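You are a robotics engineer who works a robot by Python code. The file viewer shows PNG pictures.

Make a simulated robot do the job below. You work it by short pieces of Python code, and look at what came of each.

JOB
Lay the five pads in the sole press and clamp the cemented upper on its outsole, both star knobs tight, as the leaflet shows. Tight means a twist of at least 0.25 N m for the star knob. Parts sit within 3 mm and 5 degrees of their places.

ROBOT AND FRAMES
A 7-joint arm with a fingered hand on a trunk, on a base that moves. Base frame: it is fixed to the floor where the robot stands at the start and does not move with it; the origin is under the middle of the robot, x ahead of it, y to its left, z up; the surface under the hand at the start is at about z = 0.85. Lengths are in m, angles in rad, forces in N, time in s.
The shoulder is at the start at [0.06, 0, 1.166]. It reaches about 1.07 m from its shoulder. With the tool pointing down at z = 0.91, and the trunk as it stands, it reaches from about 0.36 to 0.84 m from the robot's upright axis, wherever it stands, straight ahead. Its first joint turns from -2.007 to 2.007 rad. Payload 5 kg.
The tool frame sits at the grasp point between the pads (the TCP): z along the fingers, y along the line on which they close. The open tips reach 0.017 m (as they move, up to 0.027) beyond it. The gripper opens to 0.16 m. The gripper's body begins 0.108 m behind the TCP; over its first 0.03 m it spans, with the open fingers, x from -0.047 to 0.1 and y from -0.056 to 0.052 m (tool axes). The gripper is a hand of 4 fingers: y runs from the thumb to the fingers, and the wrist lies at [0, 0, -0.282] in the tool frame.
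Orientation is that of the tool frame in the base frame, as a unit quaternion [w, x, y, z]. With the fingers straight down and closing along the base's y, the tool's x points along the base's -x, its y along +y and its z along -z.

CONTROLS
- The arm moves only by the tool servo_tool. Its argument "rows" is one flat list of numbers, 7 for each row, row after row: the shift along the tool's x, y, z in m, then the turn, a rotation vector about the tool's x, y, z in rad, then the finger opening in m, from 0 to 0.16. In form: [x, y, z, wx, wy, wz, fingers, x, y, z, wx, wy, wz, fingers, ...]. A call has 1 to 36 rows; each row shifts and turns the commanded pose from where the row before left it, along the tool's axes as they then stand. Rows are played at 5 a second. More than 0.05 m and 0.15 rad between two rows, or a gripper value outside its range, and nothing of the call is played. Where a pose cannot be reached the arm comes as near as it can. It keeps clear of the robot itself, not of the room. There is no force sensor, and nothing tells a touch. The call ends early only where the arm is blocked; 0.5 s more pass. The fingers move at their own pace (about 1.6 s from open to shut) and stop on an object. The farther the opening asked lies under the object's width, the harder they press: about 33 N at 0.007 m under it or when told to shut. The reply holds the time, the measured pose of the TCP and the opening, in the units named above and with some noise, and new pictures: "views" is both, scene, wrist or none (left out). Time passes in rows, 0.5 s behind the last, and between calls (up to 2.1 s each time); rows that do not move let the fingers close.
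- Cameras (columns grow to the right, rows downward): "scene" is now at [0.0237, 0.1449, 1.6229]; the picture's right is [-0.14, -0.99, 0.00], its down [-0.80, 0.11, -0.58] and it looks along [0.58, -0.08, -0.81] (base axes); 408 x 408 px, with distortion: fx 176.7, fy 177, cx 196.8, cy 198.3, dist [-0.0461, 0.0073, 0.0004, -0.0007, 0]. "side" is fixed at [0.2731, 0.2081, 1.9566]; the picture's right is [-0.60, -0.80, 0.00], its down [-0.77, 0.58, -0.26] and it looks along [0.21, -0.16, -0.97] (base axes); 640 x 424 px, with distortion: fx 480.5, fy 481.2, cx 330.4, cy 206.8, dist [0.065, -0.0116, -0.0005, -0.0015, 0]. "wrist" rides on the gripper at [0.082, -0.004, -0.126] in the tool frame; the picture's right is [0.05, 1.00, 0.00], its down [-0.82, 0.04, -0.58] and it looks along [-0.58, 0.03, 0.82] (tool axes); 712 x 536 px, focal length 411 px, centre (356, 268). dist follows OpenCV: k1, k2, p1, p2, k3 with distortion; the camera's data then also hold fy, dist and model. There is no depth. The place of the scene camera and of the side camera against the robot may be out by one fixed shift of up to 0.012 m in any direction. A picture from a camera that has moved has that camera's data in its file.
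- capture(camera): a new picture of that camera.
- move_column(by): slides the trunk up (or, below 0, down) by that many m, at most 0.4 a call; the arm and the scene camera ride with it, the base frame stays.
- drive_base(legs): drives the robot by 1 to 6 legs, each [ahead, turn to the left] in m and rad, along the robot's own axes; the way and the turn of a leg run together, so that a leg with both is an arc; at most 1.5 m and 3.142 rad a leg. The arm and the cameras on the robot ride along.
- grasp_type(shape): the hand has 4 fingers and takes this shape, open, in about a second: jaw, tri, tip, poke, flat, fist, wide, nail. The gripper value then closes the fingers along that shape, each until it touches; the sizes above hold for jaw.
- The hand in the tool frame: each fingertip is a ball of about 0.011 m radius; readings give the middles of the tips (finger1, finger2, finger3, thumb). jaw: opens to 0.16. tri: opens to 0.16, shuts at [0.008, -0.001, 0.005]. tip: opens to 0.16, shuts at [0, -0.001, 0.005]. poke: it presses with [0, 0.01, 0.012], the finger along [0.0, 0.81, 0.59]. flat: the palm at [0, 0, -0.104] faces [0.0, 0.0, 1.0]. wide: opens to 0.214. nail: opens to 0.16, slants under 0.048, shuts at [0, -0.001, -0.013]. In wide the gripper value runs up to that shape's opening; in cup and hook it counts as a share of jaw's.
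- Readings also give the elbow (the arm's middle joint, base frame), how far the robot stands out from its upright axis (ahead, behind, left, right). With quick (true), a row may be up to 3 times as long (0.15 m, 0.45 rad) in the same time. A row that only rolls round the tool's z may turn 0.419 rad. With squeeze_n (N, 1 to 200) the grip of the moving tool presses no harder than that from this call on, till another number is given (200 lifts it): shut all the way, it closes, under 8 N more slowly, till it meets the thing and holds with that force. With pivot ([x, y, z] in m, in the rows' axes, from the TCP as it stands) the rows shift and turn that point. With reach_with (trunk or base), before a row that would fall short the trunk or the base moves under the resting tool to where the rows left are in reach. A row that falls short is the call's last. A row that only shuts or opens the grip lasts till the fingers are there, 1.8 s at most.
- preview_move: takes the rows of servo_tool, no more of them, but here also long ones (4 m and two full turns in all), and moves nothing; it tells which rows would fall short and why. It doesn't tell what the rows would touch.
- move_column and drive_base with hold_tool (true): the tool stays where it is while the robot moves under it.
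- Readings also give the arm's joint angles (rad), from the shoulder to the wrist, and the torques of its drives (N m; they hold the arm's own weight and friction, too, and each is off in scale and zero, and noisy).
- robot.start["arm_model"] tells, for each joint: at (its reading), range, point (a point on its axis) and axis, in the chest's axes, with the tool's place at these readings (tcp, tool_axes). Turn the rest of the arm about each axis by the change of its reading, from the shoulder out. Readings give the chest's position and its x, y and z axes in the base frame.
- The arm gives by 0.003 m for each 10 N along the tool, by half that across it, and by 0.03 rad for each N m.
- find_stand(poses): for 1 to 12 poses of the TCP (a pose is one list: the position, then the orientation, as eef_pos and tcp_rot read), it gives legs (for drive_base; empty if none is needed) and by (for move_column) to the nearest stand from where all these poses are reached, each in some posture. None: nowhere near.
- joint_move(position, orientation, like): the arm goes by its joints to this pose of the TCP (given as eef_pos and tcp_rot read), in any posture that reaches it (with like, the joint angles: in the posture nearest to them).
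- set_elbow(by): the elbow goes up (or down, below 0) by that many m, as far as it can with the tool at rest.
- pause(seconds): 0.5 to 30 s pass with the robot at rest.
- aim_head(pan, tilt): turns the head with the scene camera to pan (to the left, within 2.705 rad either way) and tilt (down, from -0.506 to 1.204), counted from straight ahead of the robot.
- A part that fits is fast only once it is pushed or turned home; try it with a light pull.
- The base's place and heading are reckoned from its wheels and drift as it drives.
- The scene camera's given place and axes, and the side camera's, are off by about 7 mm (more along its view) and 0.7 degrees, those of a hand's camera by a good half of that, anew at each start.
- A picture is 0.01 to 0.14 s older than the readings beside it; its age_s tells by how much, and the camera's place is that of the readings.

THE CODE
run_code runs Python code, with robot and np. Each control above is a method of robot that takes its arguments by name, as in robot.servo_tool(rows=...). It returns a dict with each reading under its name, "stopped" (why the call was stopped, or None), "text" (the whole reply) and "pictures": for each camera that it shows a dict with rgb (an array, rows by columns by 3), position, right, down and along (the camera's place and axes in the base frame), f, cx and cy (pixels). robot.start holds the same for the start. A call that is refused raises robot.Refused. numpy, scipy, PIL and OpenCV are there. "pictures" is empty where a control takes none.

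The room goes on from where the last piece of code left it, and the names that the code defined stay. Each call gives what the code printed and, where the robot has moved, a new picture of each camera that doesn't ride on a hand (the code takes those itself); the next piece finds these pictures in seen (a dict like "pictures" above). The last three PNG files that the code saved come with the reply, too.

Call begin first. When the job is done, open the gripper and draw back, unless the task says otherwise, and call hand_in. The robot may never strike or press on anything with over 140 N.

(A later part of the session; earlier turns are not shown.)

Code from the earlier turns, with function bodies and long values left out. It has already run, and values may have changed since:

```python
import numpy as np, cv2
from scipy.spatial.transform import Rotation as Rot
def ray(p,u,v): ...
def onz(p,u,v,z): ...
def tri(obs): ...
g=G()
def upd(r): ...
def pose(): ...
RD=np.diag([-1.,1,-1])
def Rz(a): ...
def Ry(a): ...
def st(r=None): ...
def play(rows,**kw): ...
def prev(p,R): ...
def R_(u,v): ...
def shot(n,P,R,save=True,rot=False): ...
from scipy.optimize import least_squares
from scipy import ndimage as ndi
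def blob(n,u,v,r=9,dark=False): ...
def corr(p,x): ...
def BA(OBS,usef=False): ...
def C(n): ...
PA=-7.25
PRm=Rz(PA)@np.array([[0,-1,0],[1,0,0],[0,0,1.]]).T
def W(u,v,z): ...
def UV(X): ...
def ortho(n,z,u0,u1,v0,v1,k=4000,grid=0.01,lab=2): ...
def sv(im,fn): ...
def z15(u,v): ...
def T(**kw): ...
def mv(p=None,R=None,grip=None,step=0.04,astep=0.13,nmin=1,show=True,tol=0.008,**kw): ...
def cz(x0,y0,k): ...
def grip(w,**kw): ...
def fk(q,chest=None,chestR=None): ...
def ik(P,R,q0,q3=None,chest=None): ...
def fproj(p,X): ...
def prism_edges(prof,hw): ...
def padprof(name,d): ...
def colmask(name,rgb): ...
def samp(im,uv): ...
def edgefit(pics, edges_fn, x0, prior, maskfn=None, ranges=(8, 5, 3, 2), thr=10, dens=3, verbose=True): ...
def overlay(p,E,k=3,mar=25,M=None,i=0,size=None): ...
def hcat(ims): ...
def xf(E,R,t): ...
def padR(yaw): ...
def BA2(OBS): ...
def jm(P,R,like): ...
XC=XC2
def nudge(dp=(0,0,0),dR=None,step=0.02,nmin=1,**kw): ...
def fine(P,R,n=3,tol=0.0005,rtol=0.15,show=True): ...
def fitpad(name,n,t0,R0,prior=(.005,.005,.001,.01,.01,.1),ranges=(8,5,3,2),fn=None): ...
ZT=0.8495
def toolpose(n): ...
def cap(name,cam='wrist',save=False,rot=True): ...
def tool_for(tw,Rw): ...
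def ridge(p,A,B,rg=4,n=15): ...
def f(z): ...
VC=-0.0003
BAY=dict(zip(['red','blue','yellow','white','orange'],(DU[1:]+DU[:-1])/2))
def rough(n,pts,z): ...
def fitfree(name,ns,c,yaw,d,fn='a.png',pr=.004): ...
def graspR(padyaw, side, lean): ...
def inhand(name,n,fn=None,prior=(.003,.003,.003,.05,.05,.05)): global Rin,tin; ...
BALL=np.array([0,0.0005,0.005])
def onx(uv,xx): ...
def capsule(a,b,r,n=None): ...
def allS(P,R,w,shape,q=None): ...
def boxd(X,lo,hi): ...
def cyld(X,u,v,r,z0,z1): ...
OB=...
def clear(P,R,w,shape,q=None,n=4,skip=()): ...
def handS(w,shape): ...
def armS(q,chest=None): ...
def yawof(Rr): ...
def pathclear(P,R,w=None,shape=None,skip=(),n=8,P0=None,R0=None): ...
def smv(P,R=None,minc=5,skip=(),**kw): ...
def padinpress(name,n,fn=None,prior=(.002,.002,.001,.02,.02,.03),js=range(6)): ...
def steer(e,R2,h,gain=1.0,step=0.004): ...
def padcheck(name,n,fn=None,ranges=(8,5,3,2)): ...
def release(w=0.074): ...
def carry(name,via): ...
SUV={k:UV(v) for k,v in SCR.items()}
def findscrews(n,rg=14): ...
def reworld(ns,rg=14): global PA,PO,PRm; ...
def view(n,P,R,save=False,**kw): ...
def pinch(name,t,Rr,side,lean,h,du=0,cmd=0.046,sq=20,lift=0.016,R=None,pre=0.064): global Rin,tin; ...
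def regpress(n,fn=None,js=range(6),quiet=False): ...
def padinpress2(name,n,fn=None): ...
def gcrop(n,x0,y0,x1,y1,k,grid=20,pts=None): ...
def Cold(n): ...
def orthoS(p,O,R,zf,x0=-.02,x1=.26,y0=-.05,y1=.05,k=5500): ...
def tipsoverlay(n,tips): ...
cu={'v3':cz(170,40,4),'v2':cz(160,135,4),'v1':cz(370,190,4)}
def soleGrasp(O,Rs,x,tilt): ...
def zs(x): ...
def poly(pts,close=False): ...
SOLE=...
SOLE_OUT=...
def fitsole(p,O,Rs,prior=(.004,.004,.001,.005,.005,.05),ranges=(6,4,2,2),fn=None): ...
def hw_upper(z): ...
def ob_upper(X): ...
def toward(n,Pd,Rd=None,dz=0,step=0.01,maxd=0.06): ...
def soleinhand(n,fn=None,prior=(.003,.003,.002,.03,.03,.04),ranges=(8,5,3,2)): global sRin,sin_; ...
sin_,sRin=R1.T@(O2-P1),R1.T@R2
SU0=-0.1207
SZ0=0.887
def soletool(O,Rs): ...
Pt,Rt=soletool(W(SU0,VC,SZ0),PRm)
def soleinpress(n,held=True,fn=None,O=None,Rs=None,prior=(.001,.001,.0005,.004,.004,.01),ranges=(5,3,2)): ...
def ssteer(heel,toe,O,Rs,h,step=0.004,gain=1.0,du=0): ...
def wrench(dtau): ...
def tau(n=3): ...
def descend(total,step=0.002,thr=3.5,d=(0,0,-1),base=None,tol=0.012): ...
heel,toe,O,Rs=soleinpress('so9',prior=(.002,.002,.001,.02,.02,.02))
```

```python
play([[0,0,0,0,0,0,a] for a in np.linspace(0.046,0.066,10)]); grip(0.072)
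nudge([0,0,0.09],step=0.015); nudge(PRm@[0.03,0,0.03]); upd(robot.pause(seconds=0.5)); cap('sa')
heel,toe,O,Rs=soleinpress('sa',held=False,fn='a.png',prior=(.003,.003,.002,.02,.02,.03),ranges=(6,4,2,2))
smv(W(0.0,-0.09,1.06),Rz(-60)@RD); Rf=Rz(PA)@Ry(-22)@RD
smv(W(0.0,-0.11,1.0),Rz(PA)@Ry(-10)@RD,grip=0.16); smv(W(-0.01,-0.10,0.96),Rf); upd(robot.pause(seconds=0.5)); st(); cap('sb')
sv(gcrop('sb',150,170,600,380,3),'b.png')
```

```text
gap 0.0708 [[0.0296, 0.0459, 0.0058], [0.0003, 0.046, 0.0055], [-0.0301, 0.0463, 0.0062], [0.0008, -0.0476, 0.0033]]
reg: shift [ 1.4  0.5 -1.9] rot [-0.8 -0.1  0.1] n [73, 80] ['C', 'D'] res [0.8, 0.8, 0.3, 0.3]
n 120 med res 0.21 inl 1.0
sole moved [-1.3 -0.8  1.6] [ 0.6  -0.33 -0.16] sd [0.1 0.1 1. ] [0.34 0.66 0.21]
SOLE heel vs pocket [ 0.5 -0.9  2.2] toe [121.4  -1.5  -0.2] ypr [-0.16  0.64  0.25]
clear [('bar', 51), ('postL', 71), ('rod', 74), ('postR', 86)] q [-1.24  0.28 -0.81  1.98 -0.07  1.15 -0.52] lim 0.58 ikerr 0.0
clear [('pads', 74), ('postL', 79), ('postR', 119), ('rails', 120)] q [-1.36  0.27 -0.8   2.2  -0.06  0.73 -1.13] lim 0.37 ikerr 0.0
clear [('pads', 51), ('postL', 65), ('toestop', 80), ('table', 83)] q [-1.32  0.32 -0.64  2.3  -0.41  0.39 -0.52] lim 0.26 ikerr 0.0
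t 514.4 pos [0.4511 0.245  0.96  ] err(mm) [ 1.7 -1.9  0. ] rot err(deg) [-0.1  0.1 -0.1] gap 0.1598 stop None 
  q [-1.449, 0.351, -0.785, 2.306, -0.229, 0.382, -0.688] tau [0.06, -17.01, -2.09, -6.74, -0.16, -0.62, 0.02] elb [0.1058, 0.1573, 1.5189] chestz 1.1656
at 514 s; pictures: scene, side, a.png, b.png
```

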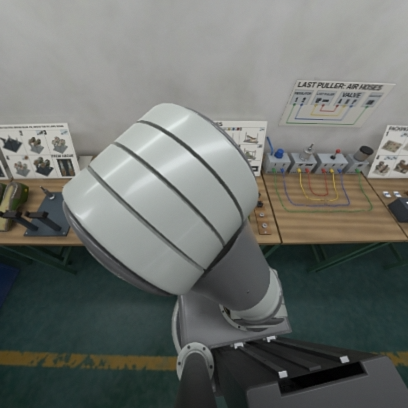

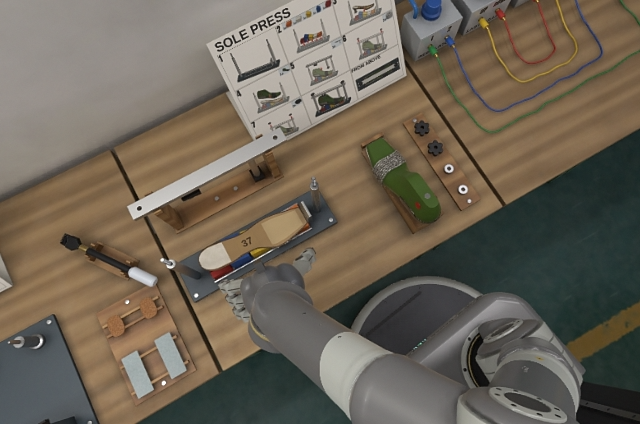

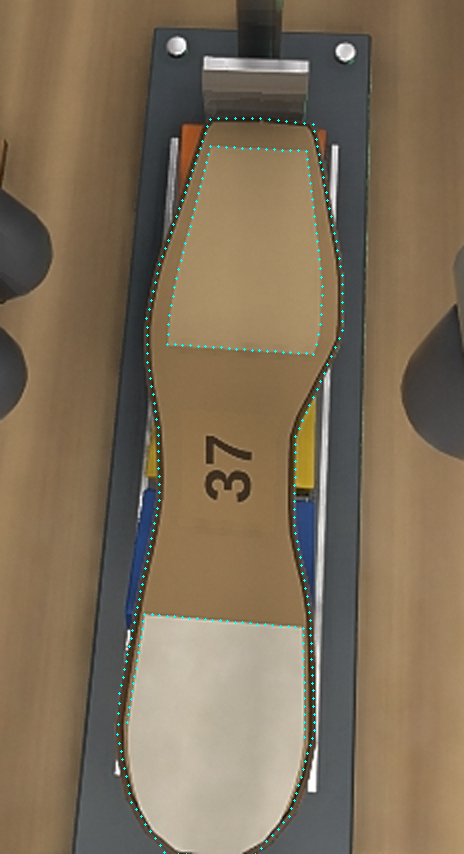

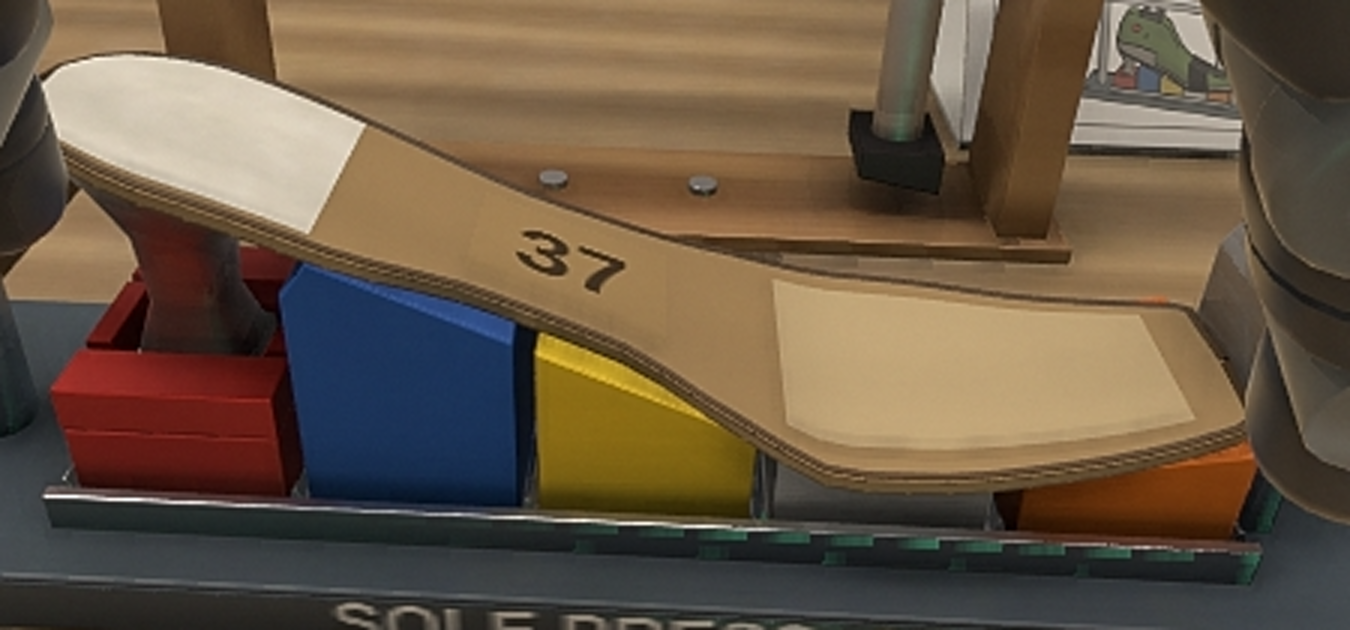

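```python
def fitsole2(ns,O,Rs):
    pics=[regpress(n)[0] for n in ns]
    ef=lambda x,i: xf(SOLE,Rot.from_rotvec(x[3:6]).as_matrix()@Rs,O+x[:3]+x[6+3*i:9+3*i])
    x,sd,M=edgefit(pics,ef,np.zeros(6+3*len(ns)),[.004]*3+[.03]*3+[.0002]*3*len(ns),None,ranges=(5,3,2,2),thr=7,dens=4)
    O=O+x[:3]; Rs=Rot.from_rotvec(x[3:6]).as_matrix()@Rs
    print('SOLE heel vs pocket',((UV(O+Rs@[.0215,0,0])-[BAY['red'],VC,SZ0])*1e3).round(1),'toe',((UV(O+Rs@[.2415,0,0.0])-[0,VC,SZ0])*1e3).round(1),'ypr',Rot.from_matrix(PRm.T@Rs).as_euler('zyx',degrees=True).round(2),(x[6:]*1e3).round(1)); return O,Rs
SOP,SRP=fitsole2(['sa','sb'],W(SU0,VC,SZ0),PRm)
OB['pads']=lambda X:np.minimum(boxd(X,[-.124,-.038,.8],[.12,.038,.9]),boxd(X,[-.124,-.03,.8],[.022,.03,.955]))
smv([0.43,0.2,1.05],Rz(-7)@RD,grip=0.12); smv([0.43,0.12,1.2],Rz(-7)@RD)
P=np.array([0.43,-0.10,1.2]); R=Rz(-7)@Ry(22)@RD; q,e_=ik(P,R,[0.3,0.1,0.1,1.8,-0.6,1.8,-2.2],0.1); jm(P,R,q)
smv([0.41,-0.13,1.11],R,grip=0.16); upd(robot.pause(seconds=0.5)); cap('u1')
smv([0.42,-0.10,1.13],Rz(-55)@RD,grip=0.12); smv([0.405,-0.03,1.06],Rz(-97)@Ry(-8)@RD); upd(robot.pause(seconds=0.5)); cap('u2'); st()
smv([0.42,-0.12,1.13],Rz(-97)@RD); mv([0.44,-0.17,1.12],Rz(-187)@RD); upd(robot.pause(seconds=0.5)); cap('u4')
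prev([0.44,-0.23,1.05],Rz(-277)@Ry(-5)@RD)
sv(gcrop('u1',230,30,500,536,2.5),'a.png'); sv(gcrop('u2',130,110,560,420,3),'b.png'); cap('u4',save=True,rot=False)
```

```text
reg: shift [ 1.4  0.5 -1.9] rot [-0.8 -0.1  0.1] n [73, 80] ['C', 'D'] res [0.8, 0.8, 0.3, 0.3]
reg: shift [ 1.3 -0.3  0.5] rot [ 0.1 -0.3 -0.9] n [7] ['D'] res [0.4, 0.1]
n 239 med res 0.28 inl 0.93
SOLE heel vs pocket [ 0.2 -0.9  2.8] toe [121.   -1.6   0.3] ypr [-0.2   0.65  0.38] [ 0.  -0.2 -0.  -0.   0.2  0. ]
clear [('pads', 30), ('postL', 65), ('toestop', 80), ('table', 83)] q [-1.22  0.17 -0.78  2.12 -0.13  1.06 -1.38] lim 0.45 ikerr 0.0
clear [('postR', 87), ('pads', 93), ('postL', 111), ('upper', 131)] q [-1.03 -0.13 -0.66  1.96 -0.53  1.53 -1.5 ] lim 0.18 ikerr 0.0
t 522.0 pos [ 0.4304 -0.0993  1.1992] err(mm) [ 0.4  0.7 -0.8] rot err(deg) [-0.2  0.1  0.4] gap 0.1202 stop None 
  q [0.3, 0.161, 0.075, 1.716, -0.728, 2.021, -2.34] tau [-0.19, -19.78, 1.33, -9.39, -0.05, 0.4, 0.01] elb [0.1577, -0.0261, 1.5412] chestz 1.1658
clear [('upper', 71), ('postR', 111), ('bar', 225), ('toestop', 227)] q [ 0.37  0.21  0.08  1.9  -0.6   1.7  -2.23] lim 0.52 ikerr 0.0
clear [('upper', 71), ('postR', 85), ('bar', 195), ('toestop', 213)] q [ 0.32 -0.09  0.04  2.13 -0.36  1.3  -1.25] lim 0.23 ikerr 0.0
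clear [('upper', 42), ('postR', 61), ('toestop', 156), ('bar', 160)] q [ 0.01 -0.05  0.04  2.3  -0.46  1.08 -0.04] lim 0.26 ikerr 0.0
t 527.8 pos [ 0.4052 -0.0278  1.0603] err(mm) [0.2 2.2 0.3] rot err(deg) [ 0.1 -0.1  0.1] gap 0.1189 stop None 
  q [0.225, -0.058, 0.246, 2.304, -0.443, 1.073, -0.052] tau [-0.03, -13.35, 0.97, -8.89, -0.16, -0.12, 0.0] elb [0.0768, 0.005, 1.5525] chestz 1.1658
clear [('upper', 44), ('postR', 61), ('toestop', 156), ('bar', 160)] q [ 0.58 -0.08  0.25  2.12 -0.34  1.3  -0.59] lim 0.24 ikerr 0.0
t 531.9 pos [ 0.4411 -0.1694  1.1193] err(mm) [ 1.1  0.6 -0.7] rot err(deg) [ 0.2  0.3 -0.1] gap 0.119 stop None 
  q [0.417, 0.031, -0.009, 2.028, -0.354, 1.279, 0.916] tau [-0.07, -17.52, 1.23, -9.59, -0.07, -0.19, -0.02] elb [0.1087, -0.0208, 1.5505] chestz 1.1658
every row is in reach
fingertips at the last pose, as now bent (base frame): [[0.367, -0.25, 1.041], [0.371, -0.221, 1.044], [0.373, -0.191, 1.046], [0.512, -0.238, 1.046]]
at 532 s; pictures: scene, side, a.png, b.png, u4.png
```

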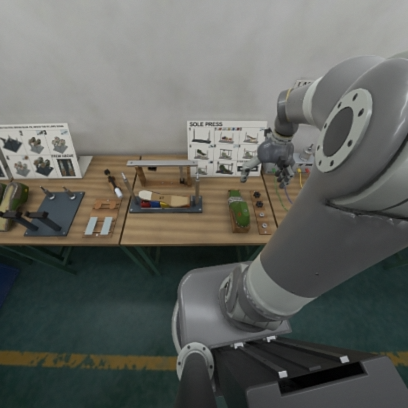

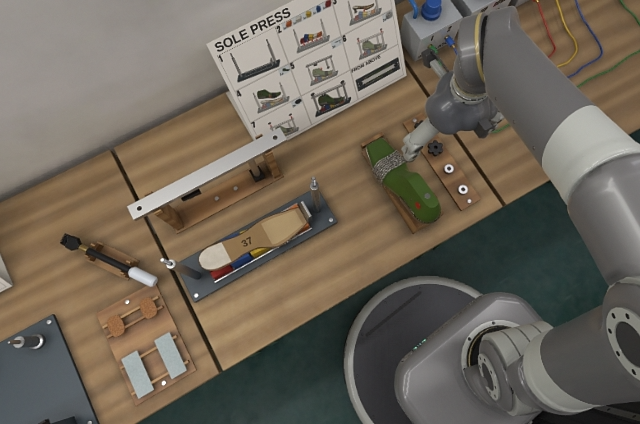

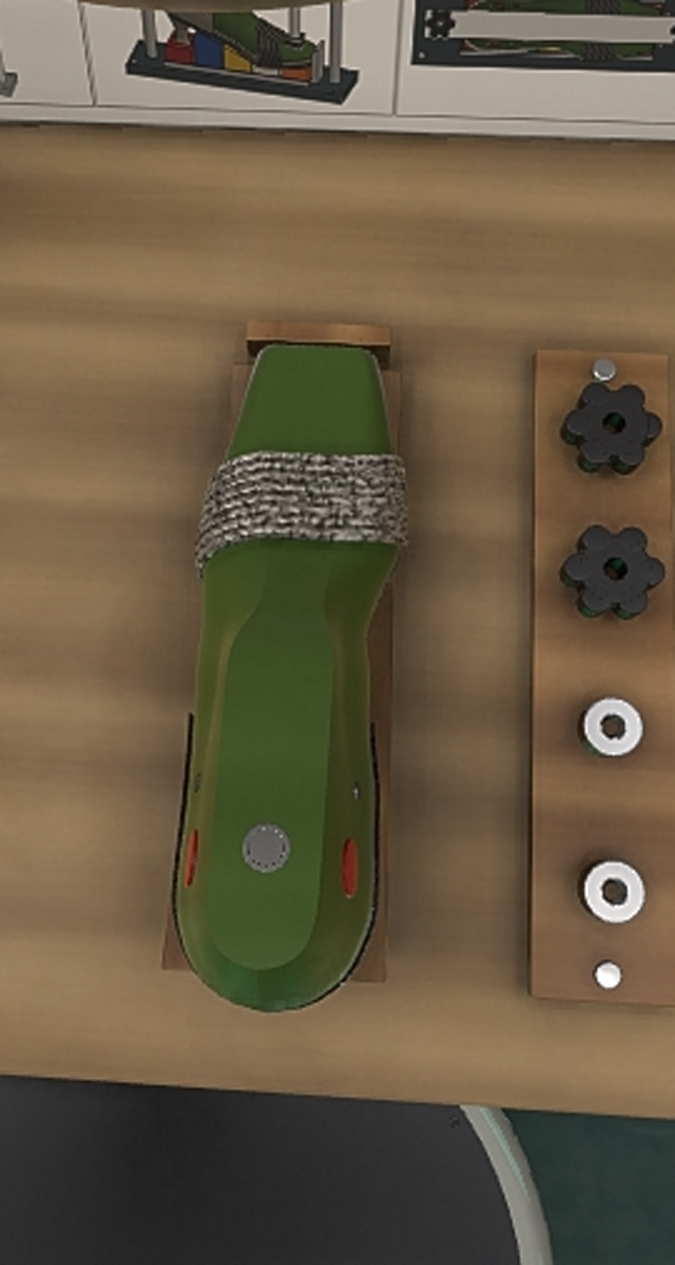

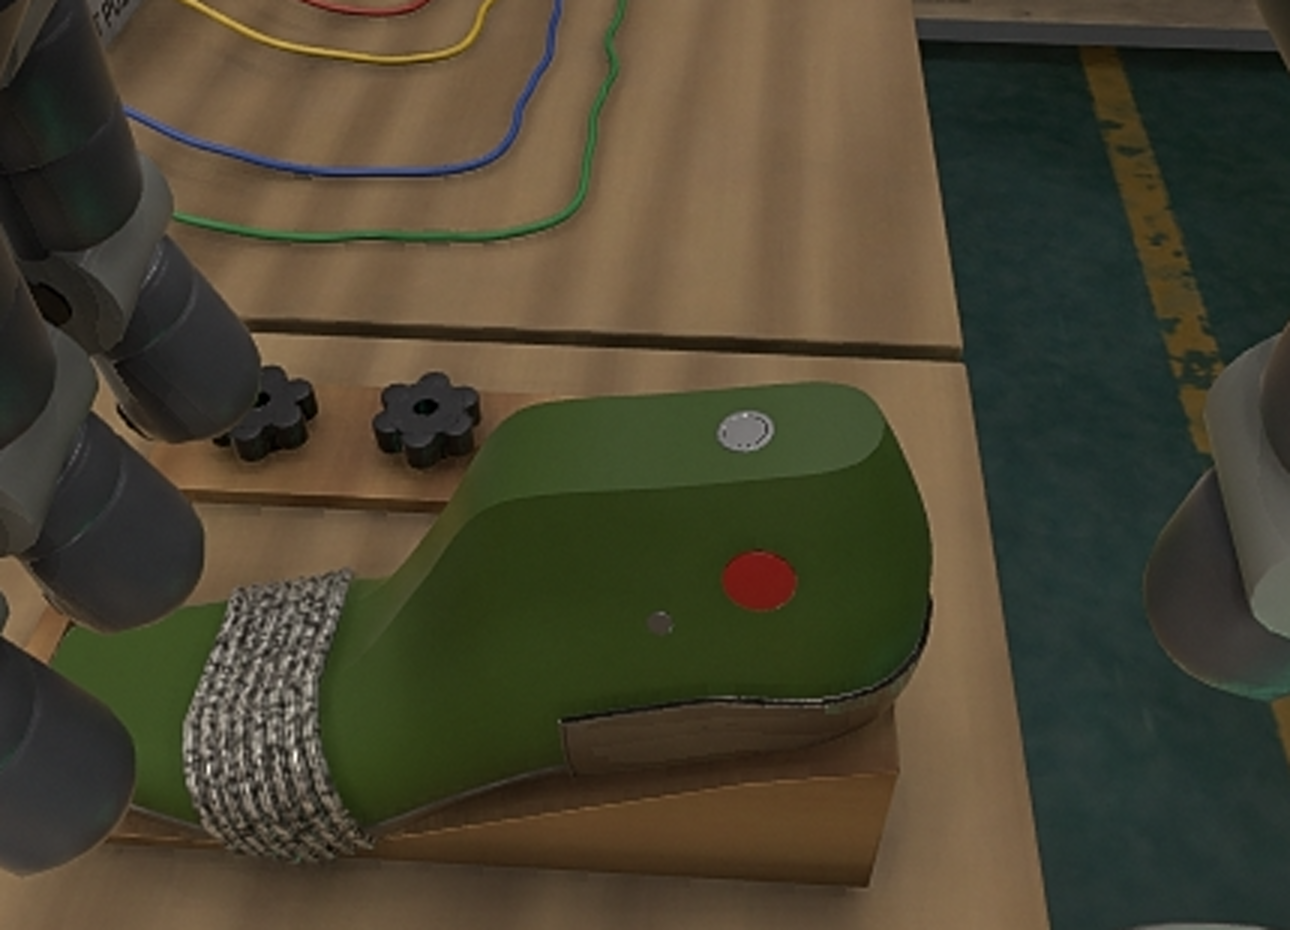

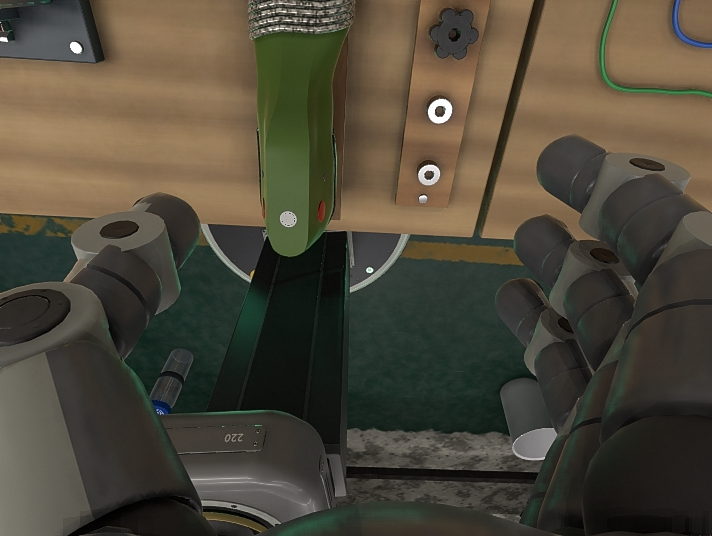

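```python
smv([0.44,-0.2,1.10],Rz(-240)@RD,grip=0.16); smv([0.45,-0.225,1.05],Rz(-277)@Ry(-8)@RD); upd(robot.pause(seconds=0.5)); cap('u3'); st()
sv(gcrop('u3',130,170,590,440,3),'a.png')
sv(hcat([gcrop('u1',300,150,410,270,6),gcrop('u1',285,300,395,445,6)]),'b.png')
```

```text
clear [('upper', 69), ('postR', 154), ('leaflet', 232), ('table', 234)] q [ 0.48  0.08 -0.01  2.02 -0.33  1.22  1.8 ] lim 0.4 ikerr 0.0
clear [('upper', 42), ('leaflet', 168), ('table', 179), ('postR', 201)] q [ 0.54  0.23 -0.08  1.98 -0.15  1.17  2.24] lim 0.55 ikerr 0.0
t 536.6 pos [ 0.4516 -0.2234  1.0503] err(mm) [1.6 1.6 0.3] rot err(deg) [0.4 0.2 0. ] gap 0.1595 stop None 
  q [0.511, 0.239, -0.101, 1.974, -0.147, 1.182, 2.229] tau [-0.25, -21.42, 1.01, -8.47, 0.15, 0.13, 0.05] elb [0.1735, -0.0643, 1.533] chestz 1.1655
at 537 s; pictures: scene, side, a.png, b.png
```

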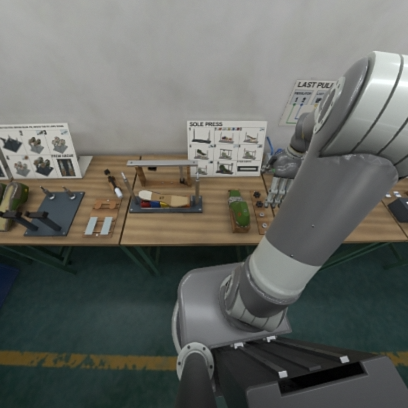

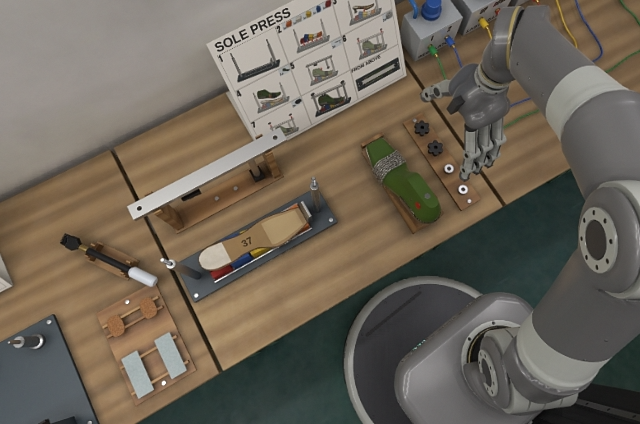

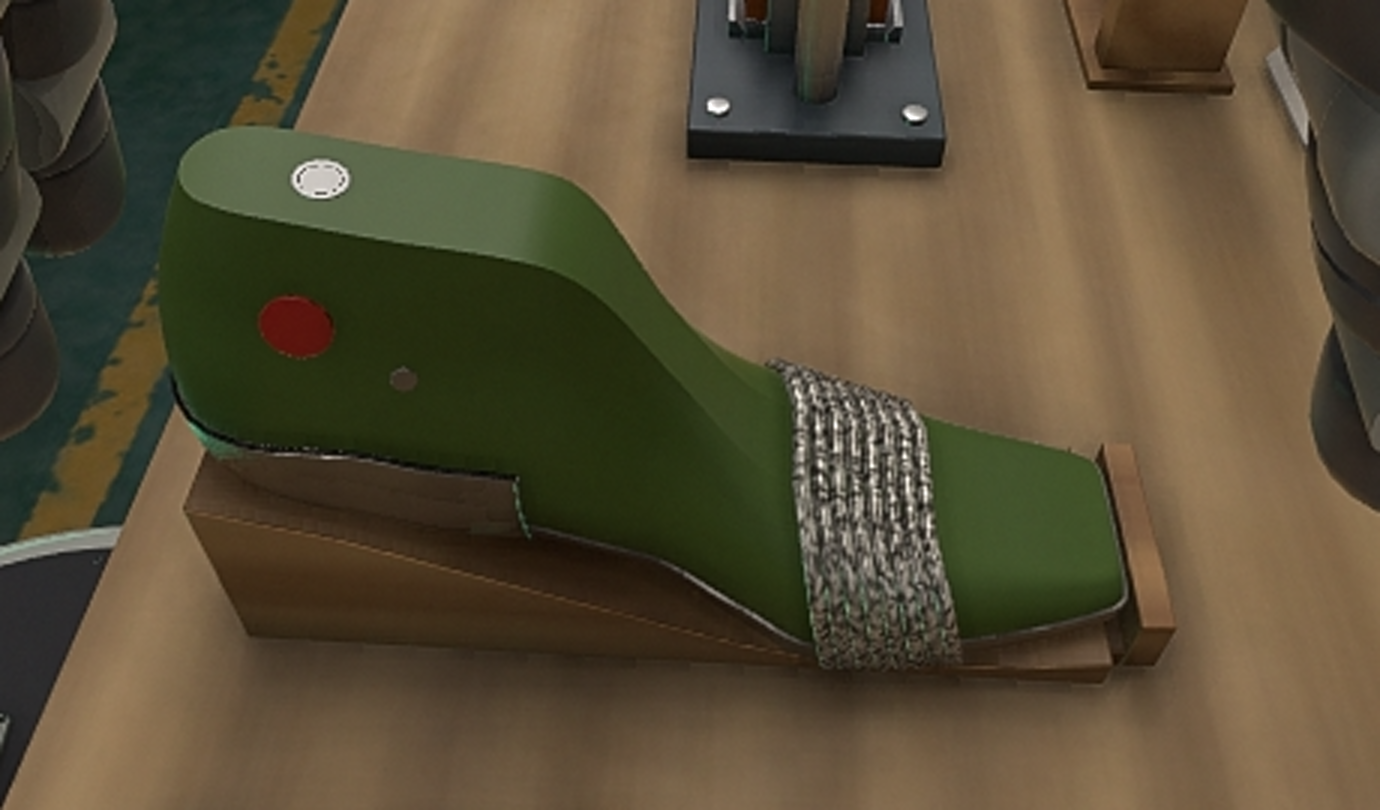

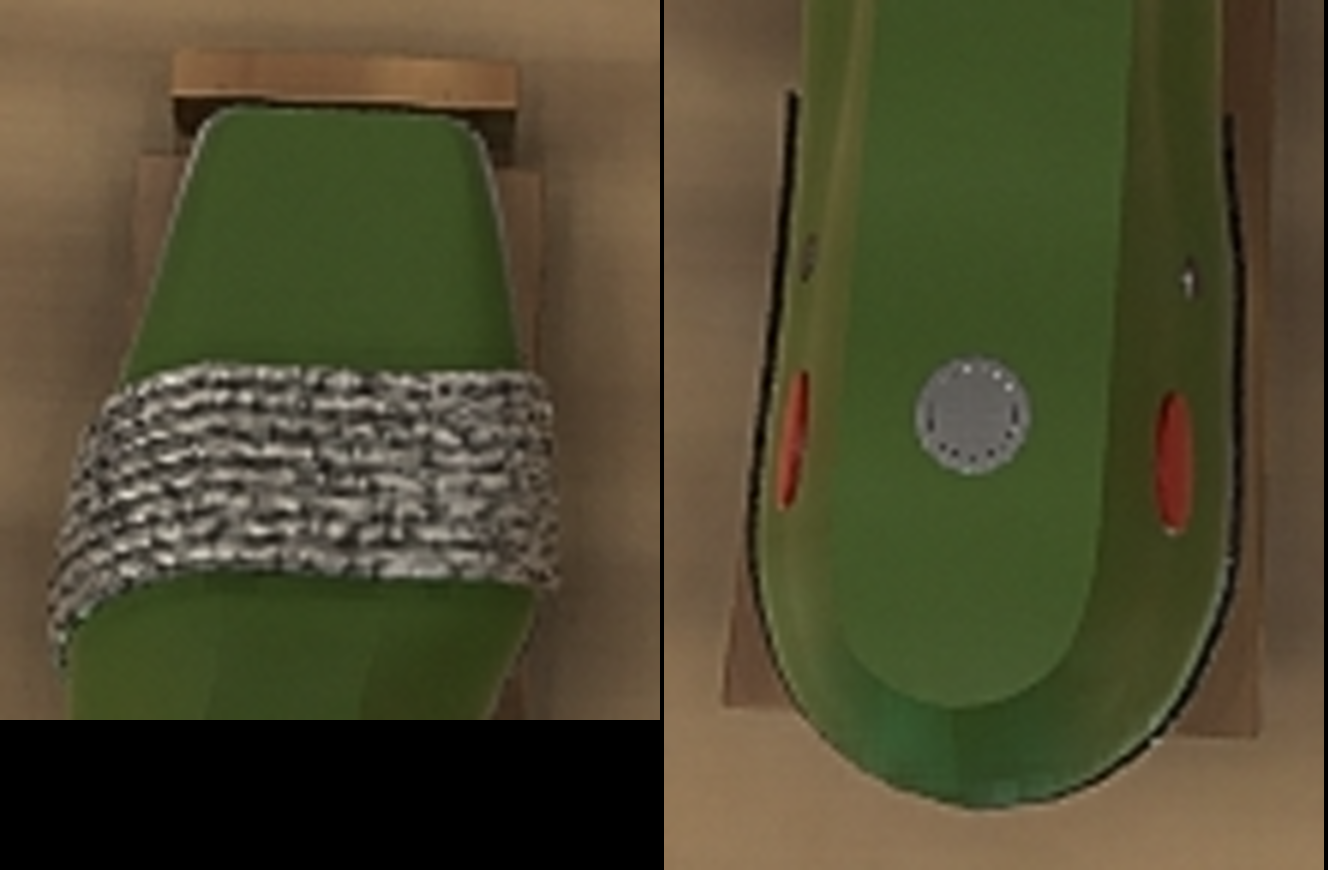

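```python
UO=[]
def add(n,f,**kw):
    for k,uv in kw.items(): UO.append((n,k,*f(*uv)))
add('u3',cz(130,170,3),TH=(320,178),RDr=(296,326),RVr=(403,378),CTr=(517,477),CBr=(529,538),crtR=(186,511),crbR=(250,635),sIR=(1141,628),sOR=(1176,628),sIL=(1100,445),sOL=(1132,445),D=(717,105),C=(914,113),tR=(1126,597),tL=(1097,463))
add('u1',cz(300,150,6),sOL=(174,50),sOR=(520,62),sIL=(172,95),sIR=(518,108),tL=(212,113),tR=(475,127))
add('u1',cz(285-664/6,300,6),TH=(973,415),RDl=(793,441),RDr=(1173,462),RVl=(809,257),RVr=(1189,280),CTl=(792,92),CTr=(1229,115),crtL=(723,705),crtR=(1261,737))
add('u2',cz(130,110,3),TH=(745,431),RDl=(759,580),RVl=(659,622),CTl=(562,720),CBl=(572,772),crtL=(897,771),crbL=(867,885))
add('v3',cu['v3'],TH=(795,93),RDl=(816,241),RVl=(703,319),CTl=(586,480),CBl=(597,633),crtL=(982,542))
add('v2',cu['v2'],TH=(843,97),RDl=(860,276),RVl=(745,331),CTl=(636,455),CBl=(649,532),crtL=(1025,512),crbL=(996,665))
add('v1',cu['v1'],TH=(302,868),RDl=(152,884),RVl=(138,762),CTl=(86,653),crtL=(55,1058),crtR=(410,1080),sOL=(100,38),sOR=(325,44))
for n in ['v1','v2','v3','u1','u4']: UO+=findscrews(n,8)
for n,uv in dict(u4=(288,219)).items(): UO.append((n,'TH',*uv))
def BA3(O,fixed={}):
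    keys=sorted({o[1] for o in O if sum(q[1]==o[1] for q in O)>1 and o[1] not in fixed}); O=[o for o in O if o[1] in keys or o[1] in fixed]; ns=sorted({o[0] for o in O}); m=6*len(ns)
    X0=[tri([(C(n),u,v) for n,k,u,v in O if k==kk])[0] for kk in keys]
    def cams(z): return {n:corr(g.pics[n],XC+z[6*i:6*i+6]) for i,n in enumerate(ns)}
    def f(z):
        X=dict(zip(keys,z[m:].reshape(-1,3))); X.update(fixed); Cc=cams(z)
        return np.r_[np.concatenate([fproj(Cc[n],X[k])-[u,v] for n,k,u,v in O])/0.4,z[:m]/np.tile([.0007]*3+[.001]*3,len(ns))]
    s=least_squares(f,np.r_[np.zeros(m),np.ravel(X0)],x_scale=.001,loss='soft_l1'); r=s.fun[:2*len(O)].reshape(-1,2)*.4
    print('rms',np.sqrt((r**2).mean()).round(2),'bad',[(o[0],o[1],e.round(1).tolist()) for o,e in zip(O,r) if abs(e).max()>1])
    return dict(zip(keys,s.x[m:].reshape(-1,3))),cams(s.x)
FIX={k:W(*v) for k,v in SUV.items()}
UF,UC=BA3(UO,FIX)
mid=lambda a,b:(UF[a]+UF[b])/2
for k,v in UF.items(): print(k,(UV(v)*1e3).round(1))
for a,b in [('RDl','RDr'),('RVl','RVr'),('CTl','CTr'),('crtL','crtR'),('sIL','sIR'),('sOL','sOR'),('tL','tR')]: print(a,(UV(mid(a,b))*1e3).round(1),((UV(UF[b])-UV(UF[a]))*1e3).round(1))
print('back',[(UV(onz(UC['u1'],*cz(285-664/6,300,6)(990,810),z))*1e3).round(1) for z in (.93,.945,.96)])
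```

```text
rms 0.22 bad []
CBl [333.3 -79.6 885.7]
CTl [326.7 -80.  922.1]
CTr [386.5 -79.4 922.6]
RDl [ 336.5 -124.4  966.8]
RDr [ 380.4 -124.3  966.6]
RVl [ 334.9 -102.9  952.2]
RVr [ 381.5 -103.1  951.8]
TH [ 358.5 -119.8  990. ]
crbL [ 323.2 -160.3  850.9]
crtL [ 323.1 -160.4  913. ]
crtR [ 394.6 -160.2  912.9]
sIL [329.4  80.4 871. ]
sIR [388.8  80.5 871.5]
sOL [328.8  89.5 870.6]
sOR [388.9  89.  872.6]
tL [336.4  77.9 871.3]
tR [381.4  76.9 873.8]
RDl [ 358.5 -124.3  966.7] [43.9  0.1 -0.2]
RVl [ 358.2 -103.   952. ] [46.7 -0.2 -0.4]
CTl [356.6 -79.7 922.3] [59.8  0.6  0.5]
crtL [ 358.9 -160.3  913. ] [71.4  0.2 -0.1]
sIL [359.1  80.4 871.3] [59.4  0.1  0.6]
sOL [358.8  89.3 871.6] [60.1 -0.5  2. ]
tL [358.9  77.4 872.5] [45.  -0.9  2.5]
back [array([ 360.2, -168.7,  930. ]), array([ 360.9, -166.3,  945. ]), array([ 361.6, -163.9,  960. ])]
at 537 s; pictures: none, as the robot has not moved
```

```python
UO0=W(0.3586,-0.1635,ZT+0.002); UR0=Rz(PA)
UL={k:UR0.T@(v-UO0) for k,v in UF.items()}
R=UR0@Ry(12)@RD; P=UO0+UR0@[0.080,0,0.0985]-R@BALL; print(P)
smv([0.44,-0.17,1.12],Rz(-200)@RD,grip=0.075); smv([0.43,-0.14,1.12],Rz(-100)@RD); smv(P+[0,0,0.14],R)
Pp=SOP+SRP@(UR0.T@(P-UO0)); Rp=SRP@UR0.T@R; q,e_=ik(Pp,Rp,[-.3,.4,0,1.9,0,1,0]); print('place',q.round(2),clear(Pp,Rp,.07,'jaw',q,n=5))
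smv(P+[0,0,0.06],R,step=0.02); upd(robot.pause(seconds=0.5)); st(); cap('u5',save=True)
def pnp(n,obs,O,Rs,prior=(.002,.002,.001,.003,.003,.01),p=None,piv=(.08,0,.1)):
    p=C(n) if p is None else p; piv=np.array(piv)
    def T(x): dR=Rot.from_rotvec(x[3:]).as_matrix(); return O+x[:3]+Rs@piv-dR@Rs@piv,dR@Rs
    def f(x):
        o,r=T(x); return np.r_[np.concatenate([fproj(p,o+r@L)-uv for L,uv in obs])/0.4,x/np.array(prior)]
    s=least_squares(f,np.zeros(6),x_scale=.001,loss='soft_l1'); print('pnp move',(s.x[:3]*1e3).round(1),np.degrees(s.x[3:]).round(2),'res',(np.abs(s.fun[:-6])*.4).round(1).reshape(-1,2).max(1)); return T(s.x)
p=C('u5'); print({k:np.round(R_(*fproj(p,UF[k])),1) for k in ['TH','tL','tR','sOL','sOR','RDl','RDr']}, R_(*blob('u5',*fproj(p,UF['TH']),r=30)))
```

```text
[ 0.4192 -0.1214  0.9549]
clear [('upper', 42), ('postR', 141), ('leaflet', 168), ('table', 179)] q [ 0.32  0.03 -0.1   2.03 -0.35  1.27  1.14] lim 0.34 ikerr 0.0
clear [('upper', 77), ('postR', 172), ('bar', 240), ('leaflet', 244)] q [ 0.4  -0.02  0.03  2.09 -0.35  1.27 -0.54] lim 0.29 ikerr 0.0
clear [('upper', 62), ('postR', 118), ('bar', 215), ('table', 222)] q [ 0.35  0.11  0.05  2.02 -0.46  1.44 -2.14] lim 0.43 ikerr 0.0
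place [-0.4   0.44 -0.    1.86  0.05  0.87  0.11] [('pads', 18), ('postL', 46), ('bar', 50), ('upL', 74), ('rod', 78)]
clear [('upper', 25), ('postR', 118), ('table', 142), ('toestop', 173)] q [ 0.39  0.23  0.1   2.11 -0.39  1.19 -2.02] lim 0.46 ikerr 0.0
t 547.1 pos [ 0.4194 -0.1209  1.0146] err(mm) [ 0.2  0.5 -0.3] rot err(deg) [-0.3 -0.1 -0.2] gap 0.0735 stop None 
  q [0.456, 0.229, 0.171, 2.108, -0.414, 1.192, -1.993] tau [-0.13, -20.11, 1.83, -7.58, 0.01, 0.32, 0.02] elb [0.1782, -0.0511, 1.535] chestz 1.1657
{'TH': array([348.3, 411. ]), 'tL': array([338. , 170.7]), 'tR': array([391.9, 171.6]), 'sOL': array([330. , 159.6]), 'sOR': array([400.9, 160.9]), 'RDl': array([298.1, 423.5]), 'RDr': array([400. , 428.3])} (np.float64(346.67761917851254), np.float64(405.6929140815205))
at 547 s; pictures: scene, side, u5.png
```

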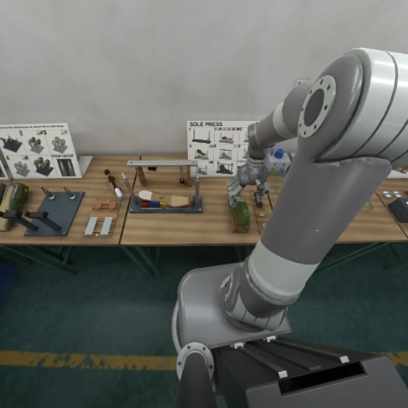

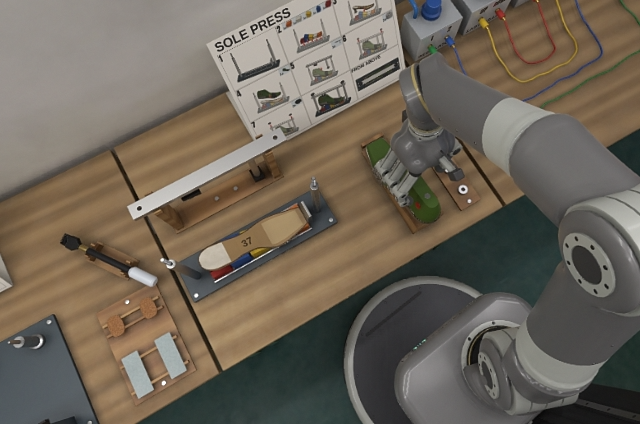

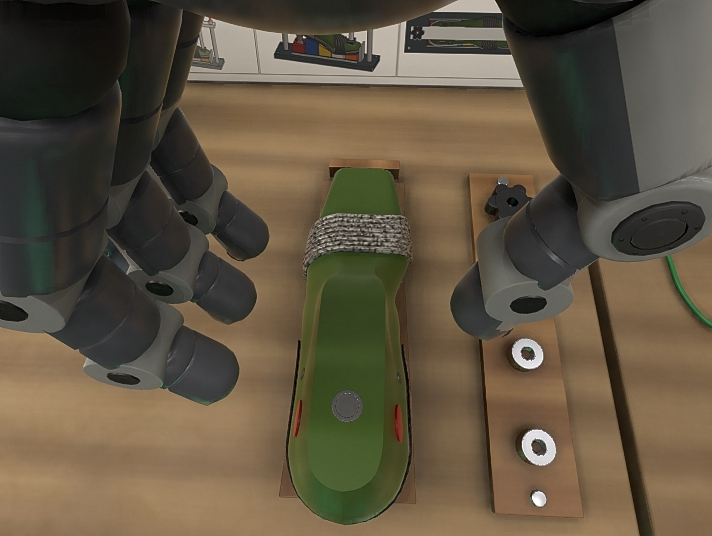

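```python
mv(P+[0,0,0.02],step=0.012,show=False); mv(P,step=0.006); upd(robot.pause(seconds=0.5)); cap('u6')
p=C('u6'); print({k:np.round(R_(*fproj(p,UF[k])),1) for k in ['TH','tL','tR','sOL','sOR','sIL','sIR']}, R_(*blob('u6',*fproj(p,UF['TH']),r=45)))
sv(gcrop('u6',240,70,480,536,3),'a.png'); print(toolpose('u6')[0],g.pics['u6']['fk'][0],g.cp)
```

```text
t 549.4 pos [ 0.4191 -0.1215  0.9553] err(mm) [-0.1 -0.1  0.4] rot err(deg) [-0.3 -0.  -0.2] gap 0.0735 stop None 
  q [0.445, 0.339, 0.162, 2.15, -0.387, 1.011, -1.908] tau [-0.33, -20.84, 1.97, -6.35, 0.1, 0.24, 0.07] elb [0.2135, -0.0655, 1.5186] chestz 1.1657
{'TH': array([343.7, 385.3]), 'tL': array([334.3, 118.2]), 'tR': array([398.1, 118.3]), 'sOL': array([324.9, 106.1]), 'sOR': array([408.5, 106.7]), 'sIL': array([324.7, 115.5]), 'sIR': array([408.3, 117. ])} (np.float64(340.1824892627058), np.float64(380.3384753042233))
[ 0.4184 -0.1209  0.9551] [ 0.4188 -0.1209  0.9548] [ 0.4192 -0.1214  0.9549]
at 550 s; pictures: scene, side, a.png
```

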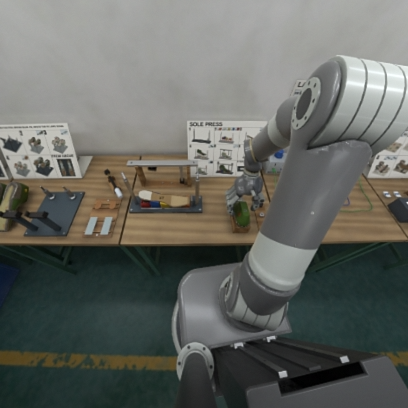

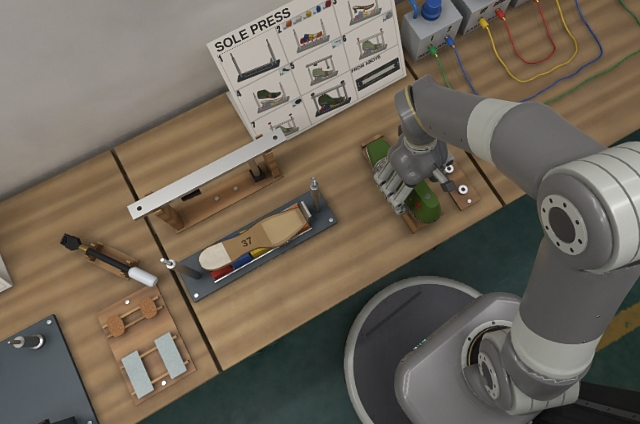

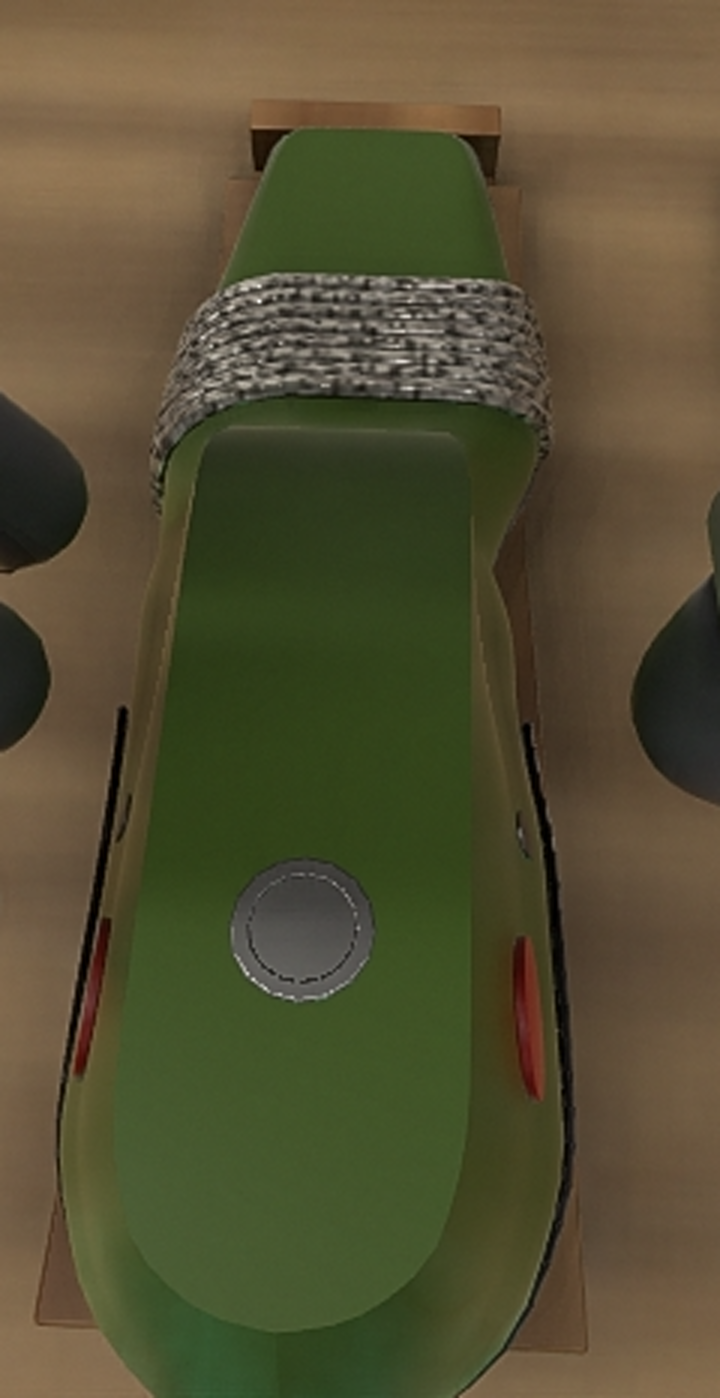

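```python
f=cz(240,70,3)
obs=[(UL[k],np.array(f(*uv))) for k,uv in dict(TH=(303,928),sOL=(250,99),sOR=(502,106),sIL=(250,129),sIR=(500,136),CTl=(122,707),CTr=(526,722),RDl=(93,997),RDr=(530,1018),crtL=(36,1324),crtR=(587,1352),RVl=(123,818),RVr=(523,836)).items()]
O,Rs=pnp('u6',obs,UO0,UR0)
P1,R1=toolpose('u6'); uin,uRin=R1.T@(O-P1),R1.T@Rs
p=C('u6')
def local_at(uv,z):
    o,d=ray(p,*uv); o=Rs.T@(o-O); d=Rs.T@d; return o+d*(z-o[2])/d[2]
TRK=[]
for uv,z,r_ in [((303,928),UL['TH'][2],30),((310,310),.046,11),((440,315),.046,11),((300,375),.054,9),((440,380),.054,9),((296,140),.024,8),((455,142),.024,8),((215,435),.126,9),((455,438),.126,9),((530,1018),UL['RDr'][2],30),((93,997),UL['RDl'][2],30)]:
    u,v=np.round(f(*uv)).astype(int); TRK.append((local_at((u,v),z),u,v,r_))
def feat(im):
    a=im.astype('f4'); s=a.sum(-1,keepdims=True)+30; return np.dstack([a/s*3,np.log(s)*0.5]).astype('f4')
REF=feat(p['rgb'])
def track(n,rg=14,prior=(.002,.002,.002,.02,.02,.02)):
    global uin,uRin
    im=feat(g.pics[n]['rgb']); P1,R1=toolpose(n); O,Rs=P1+R1@uin,R1@uRin; obs=[]; q=C(n); sc=[]
    for L,u,v,r_ in TRK:
        u1,v1=np.round(fproj(q,O+Rs@L)).astype(int); T_=REF[v-r_:v+r_+1,u-r_:u+r_+1]
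        w=im[max(0,v1-r_-rg):v1+r_+rg+1,u1-r_-rg:u1+r_+rg+1]; m=cv2.matchTemplate(w,T_,cv2.TM_CCOEFF_NORMED); iy,ix=np.unravel_index(m.argmax(),m.shape); sc.append(round(float(m.max()),2))
        if m.max()<0.6 or min(ix,iy)==0 or iy==m.shape[0]-1 or ix==m.shape[1]-1: continue
        sub=lambda a,b,c:0.5*(a-c)/(a-2*b+c)
        obs.append((L,np.array([u1-rg+ix+sub(*m[iy,ix-1:ix+2]),max(0,v1-r_-rg)+r_+iy+sub(*m[iy-1:iy+2,ix])])))
    print('ncc',sc); O,Rs=pnp(n,obs,O,Rs,prior=prior); uin,uRin=R1.T@(O-P1),R1.T@Rs; return O,Rs
grip(0.056,squeeze_n=45); grip(0.028); upd(robot.pause(seconds=0.7)); print(g.r['fingertips']); t0=tau(); cap('u7'); track('u7')
nudge([0,0,0.008],step=0.003); upd(robot.pause(seconds=0.5)); st(); print(wrench(tau()-t0)); cap('u8'); track('u8')
upd(robot.pause(seconds=3)); cap('u9',save=True); O,Rs=track('u9'); print(UR0.T@(O-UO0),Rot.from_matrix(UR0.T@Rs).as_euler('zyx',degrees=True))
```

```text
pnp move [1.5 0.7 1. ] [ 0.39 -0.01 -0.07] res [0.4 0.9 0.5 0.2 0.3 0.4 0.5 0.7 0.2 0.8 0.5 0.4 0.9]
gap 0.0544 [[0.0303, 0.0377, 0.0056], [0.0007, 0.0377, 0.0059], [-0.0298, 0.0376, 0.0054], [0.0001, -0.0383, 0.0036]]
gap 0.0439 [[0.0299, 0.032, 0.0062], [-0.0002, 0.0327, 0.0057], [-0.0299, 0.0326, 0.006], [0.0, -0.0319, 0.0029]]
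[[0.0299, 0.032, 0.0062], [-0.0002, 0.0327, 0.0057], [-0.0299, 0.0326, 0.006], [0.0, -0.0319, 0.0029]]
ncc [0.99, 0.84, 0.68, 0.88, 0.79, 0.96, 0.94, 0.96, 0.96, 0.96, 0.71]
pnp move [-0.1 -1.   0.3] [-0.46  0.02  0.14] res [0.2 0.1 0.3 0.1 0.2 0.  0.3 0.1 0.3 0.1 0.2]
t 555.3 pos [ 0.4204 -0.1207  0.9627] err(mm) [ 1.2  0.7 -0.2] rot err(deg) [-0.3  0.1 -0.2] gap 0.0434 stop None 
  q [0.447, 0.326, 0.164, 2.145, -0.391, 1.037, -1.918] tau [-0.16, -22.82, 1.93, -7.98, 0.01, 0.49, 0.03] elb [0.2063, -0.0661, 1.521] chestz 1.1656
[-0.4585  0.2023 -3.4438 -0.2281 -0.048   0.0225]
ncc [0.97, 0.9, 0.66, 0.91, 0.85, 0.94, 0.91, 0.56, 0.77, 0.9, 0.6]
pnp move [-0.5 -0.1  0.3] [-0.29  1.7  -0.16] res [1.  0.2 0.1 0.2 0.2 0.  0.3 2.2 0.3 0.7]
ncc [0.98, 0.7, 0.84, 0.85, 0.84, 0.94, 0.94, 0.66, 0.79, 0.92, 0.66]
pnp move [-0.3 -0.3 -1. ] [ 0.31 -0.3  -0.06] res [3.7 0.1 0.4 0.3 0.6 1.  0.4 3.2 0.9 0.6 0.6]
[-0.0017 -0.0014  0.0094] [-0.1214  1.65   -0.2784]
at 559 s; pictures: scene, side, u9.png
```

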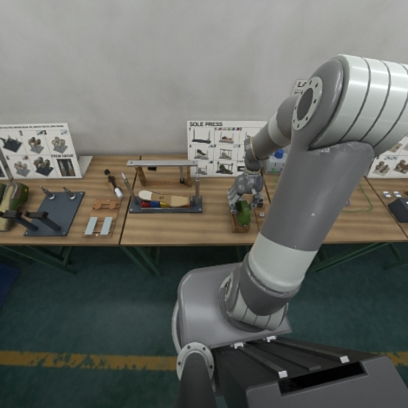

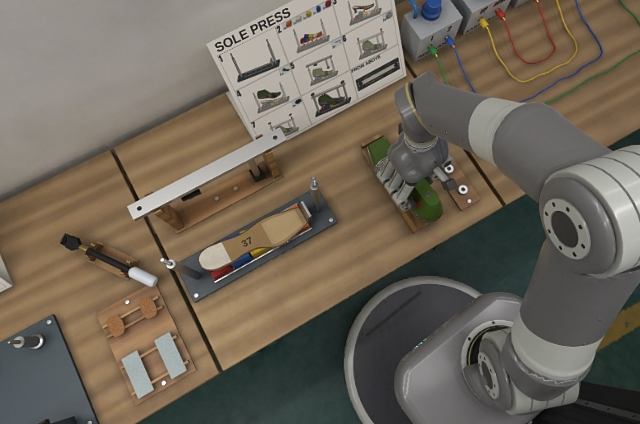

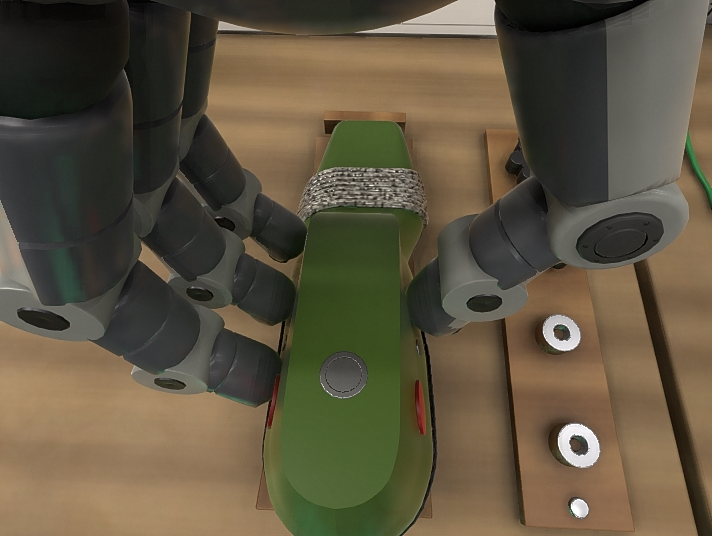

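```python
def upfeat(n):
    im=g.pics[n]['rgb'][::-1,::-1].astype('f4'); gr=(im[...,1]-im[...,0])/(im.sum(-1)+30)
    # thimble
    w=gr[330:430,300:390]; m=ndi.binary_fill_holes(ndi.binary_opening(w<0.04,iterations=2)); L,_=ndi.label(m); l=L[46,43]; ys,xs=np.nonzero(L==l)
    th=(xs.mean()+300,ys.mean()+330,np.sqrt(len(xs)/np.pi))
    def cross(a,lev): i=np.nonzero(a>lev)[0][0]; return i-(a[i]-lev)/(a[i]-a[i-1])
    toe=95+cross(gr[95:150,352:382].mean(1),0.03); row=gr[int(toe)+20:int(toe)+26].mean(0); l_=310+cross(row[310:370],0.03); r_=430-cross(row[370:431][::-1],0.03)
    print(n,'thimble',np.round(th,2),'toe',round(float(toe),2),'toe mid',round(float(l_+r_)/2,2),'w',round(float(r_-l_),1)); return th,toe,(l_+r_)/2
for n in ['u6','u7','u8','u9']: upfeat(n)
nudge([0,0,0.012],step=0.003); upd(robot.pause(seconds=0.5)); print(wrench(tau()-t0)); cap('ua'); upfeat('ua')
upd(robot.pause(seconds=4)); cap('ub'); upfeat('ub'); print(g.r['fingertips'])
```

```text
u6 thimble [340.24 379.6   23.94] toe 113.59 toe mid 363.28 w 74.8
u7 thimble [343.25 379.59  24.04] toe 112.98 toe mid 365.37 w 74.7
u8 thimble [340.94 374.78  23.94] toe 120.15 toe mid 366.62 w 74.5
u9 thimble [343.01 374.68  23.8 ] toe 120.93 toe mid 366.75 w 73.9
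[-1.516   0.4333 -3.1187 -0.2857 -0.343   0.0311]
ua thimble [343.   374.44  23.8 ] toe 121.26 toe mid 366.73 w 74.3
ub thimble [343.02 374.42  23.84] toe 121.28 toe mid 366.78 w 74.7
[[0.0299, 0.032, 0.0062], [-0.0001, 0.031, 0.0062], [-0.0296, 0.0311, 0.0051], [0.0, -0.0319, 0.0029]]
at 565 s; pictures: scene, side
```

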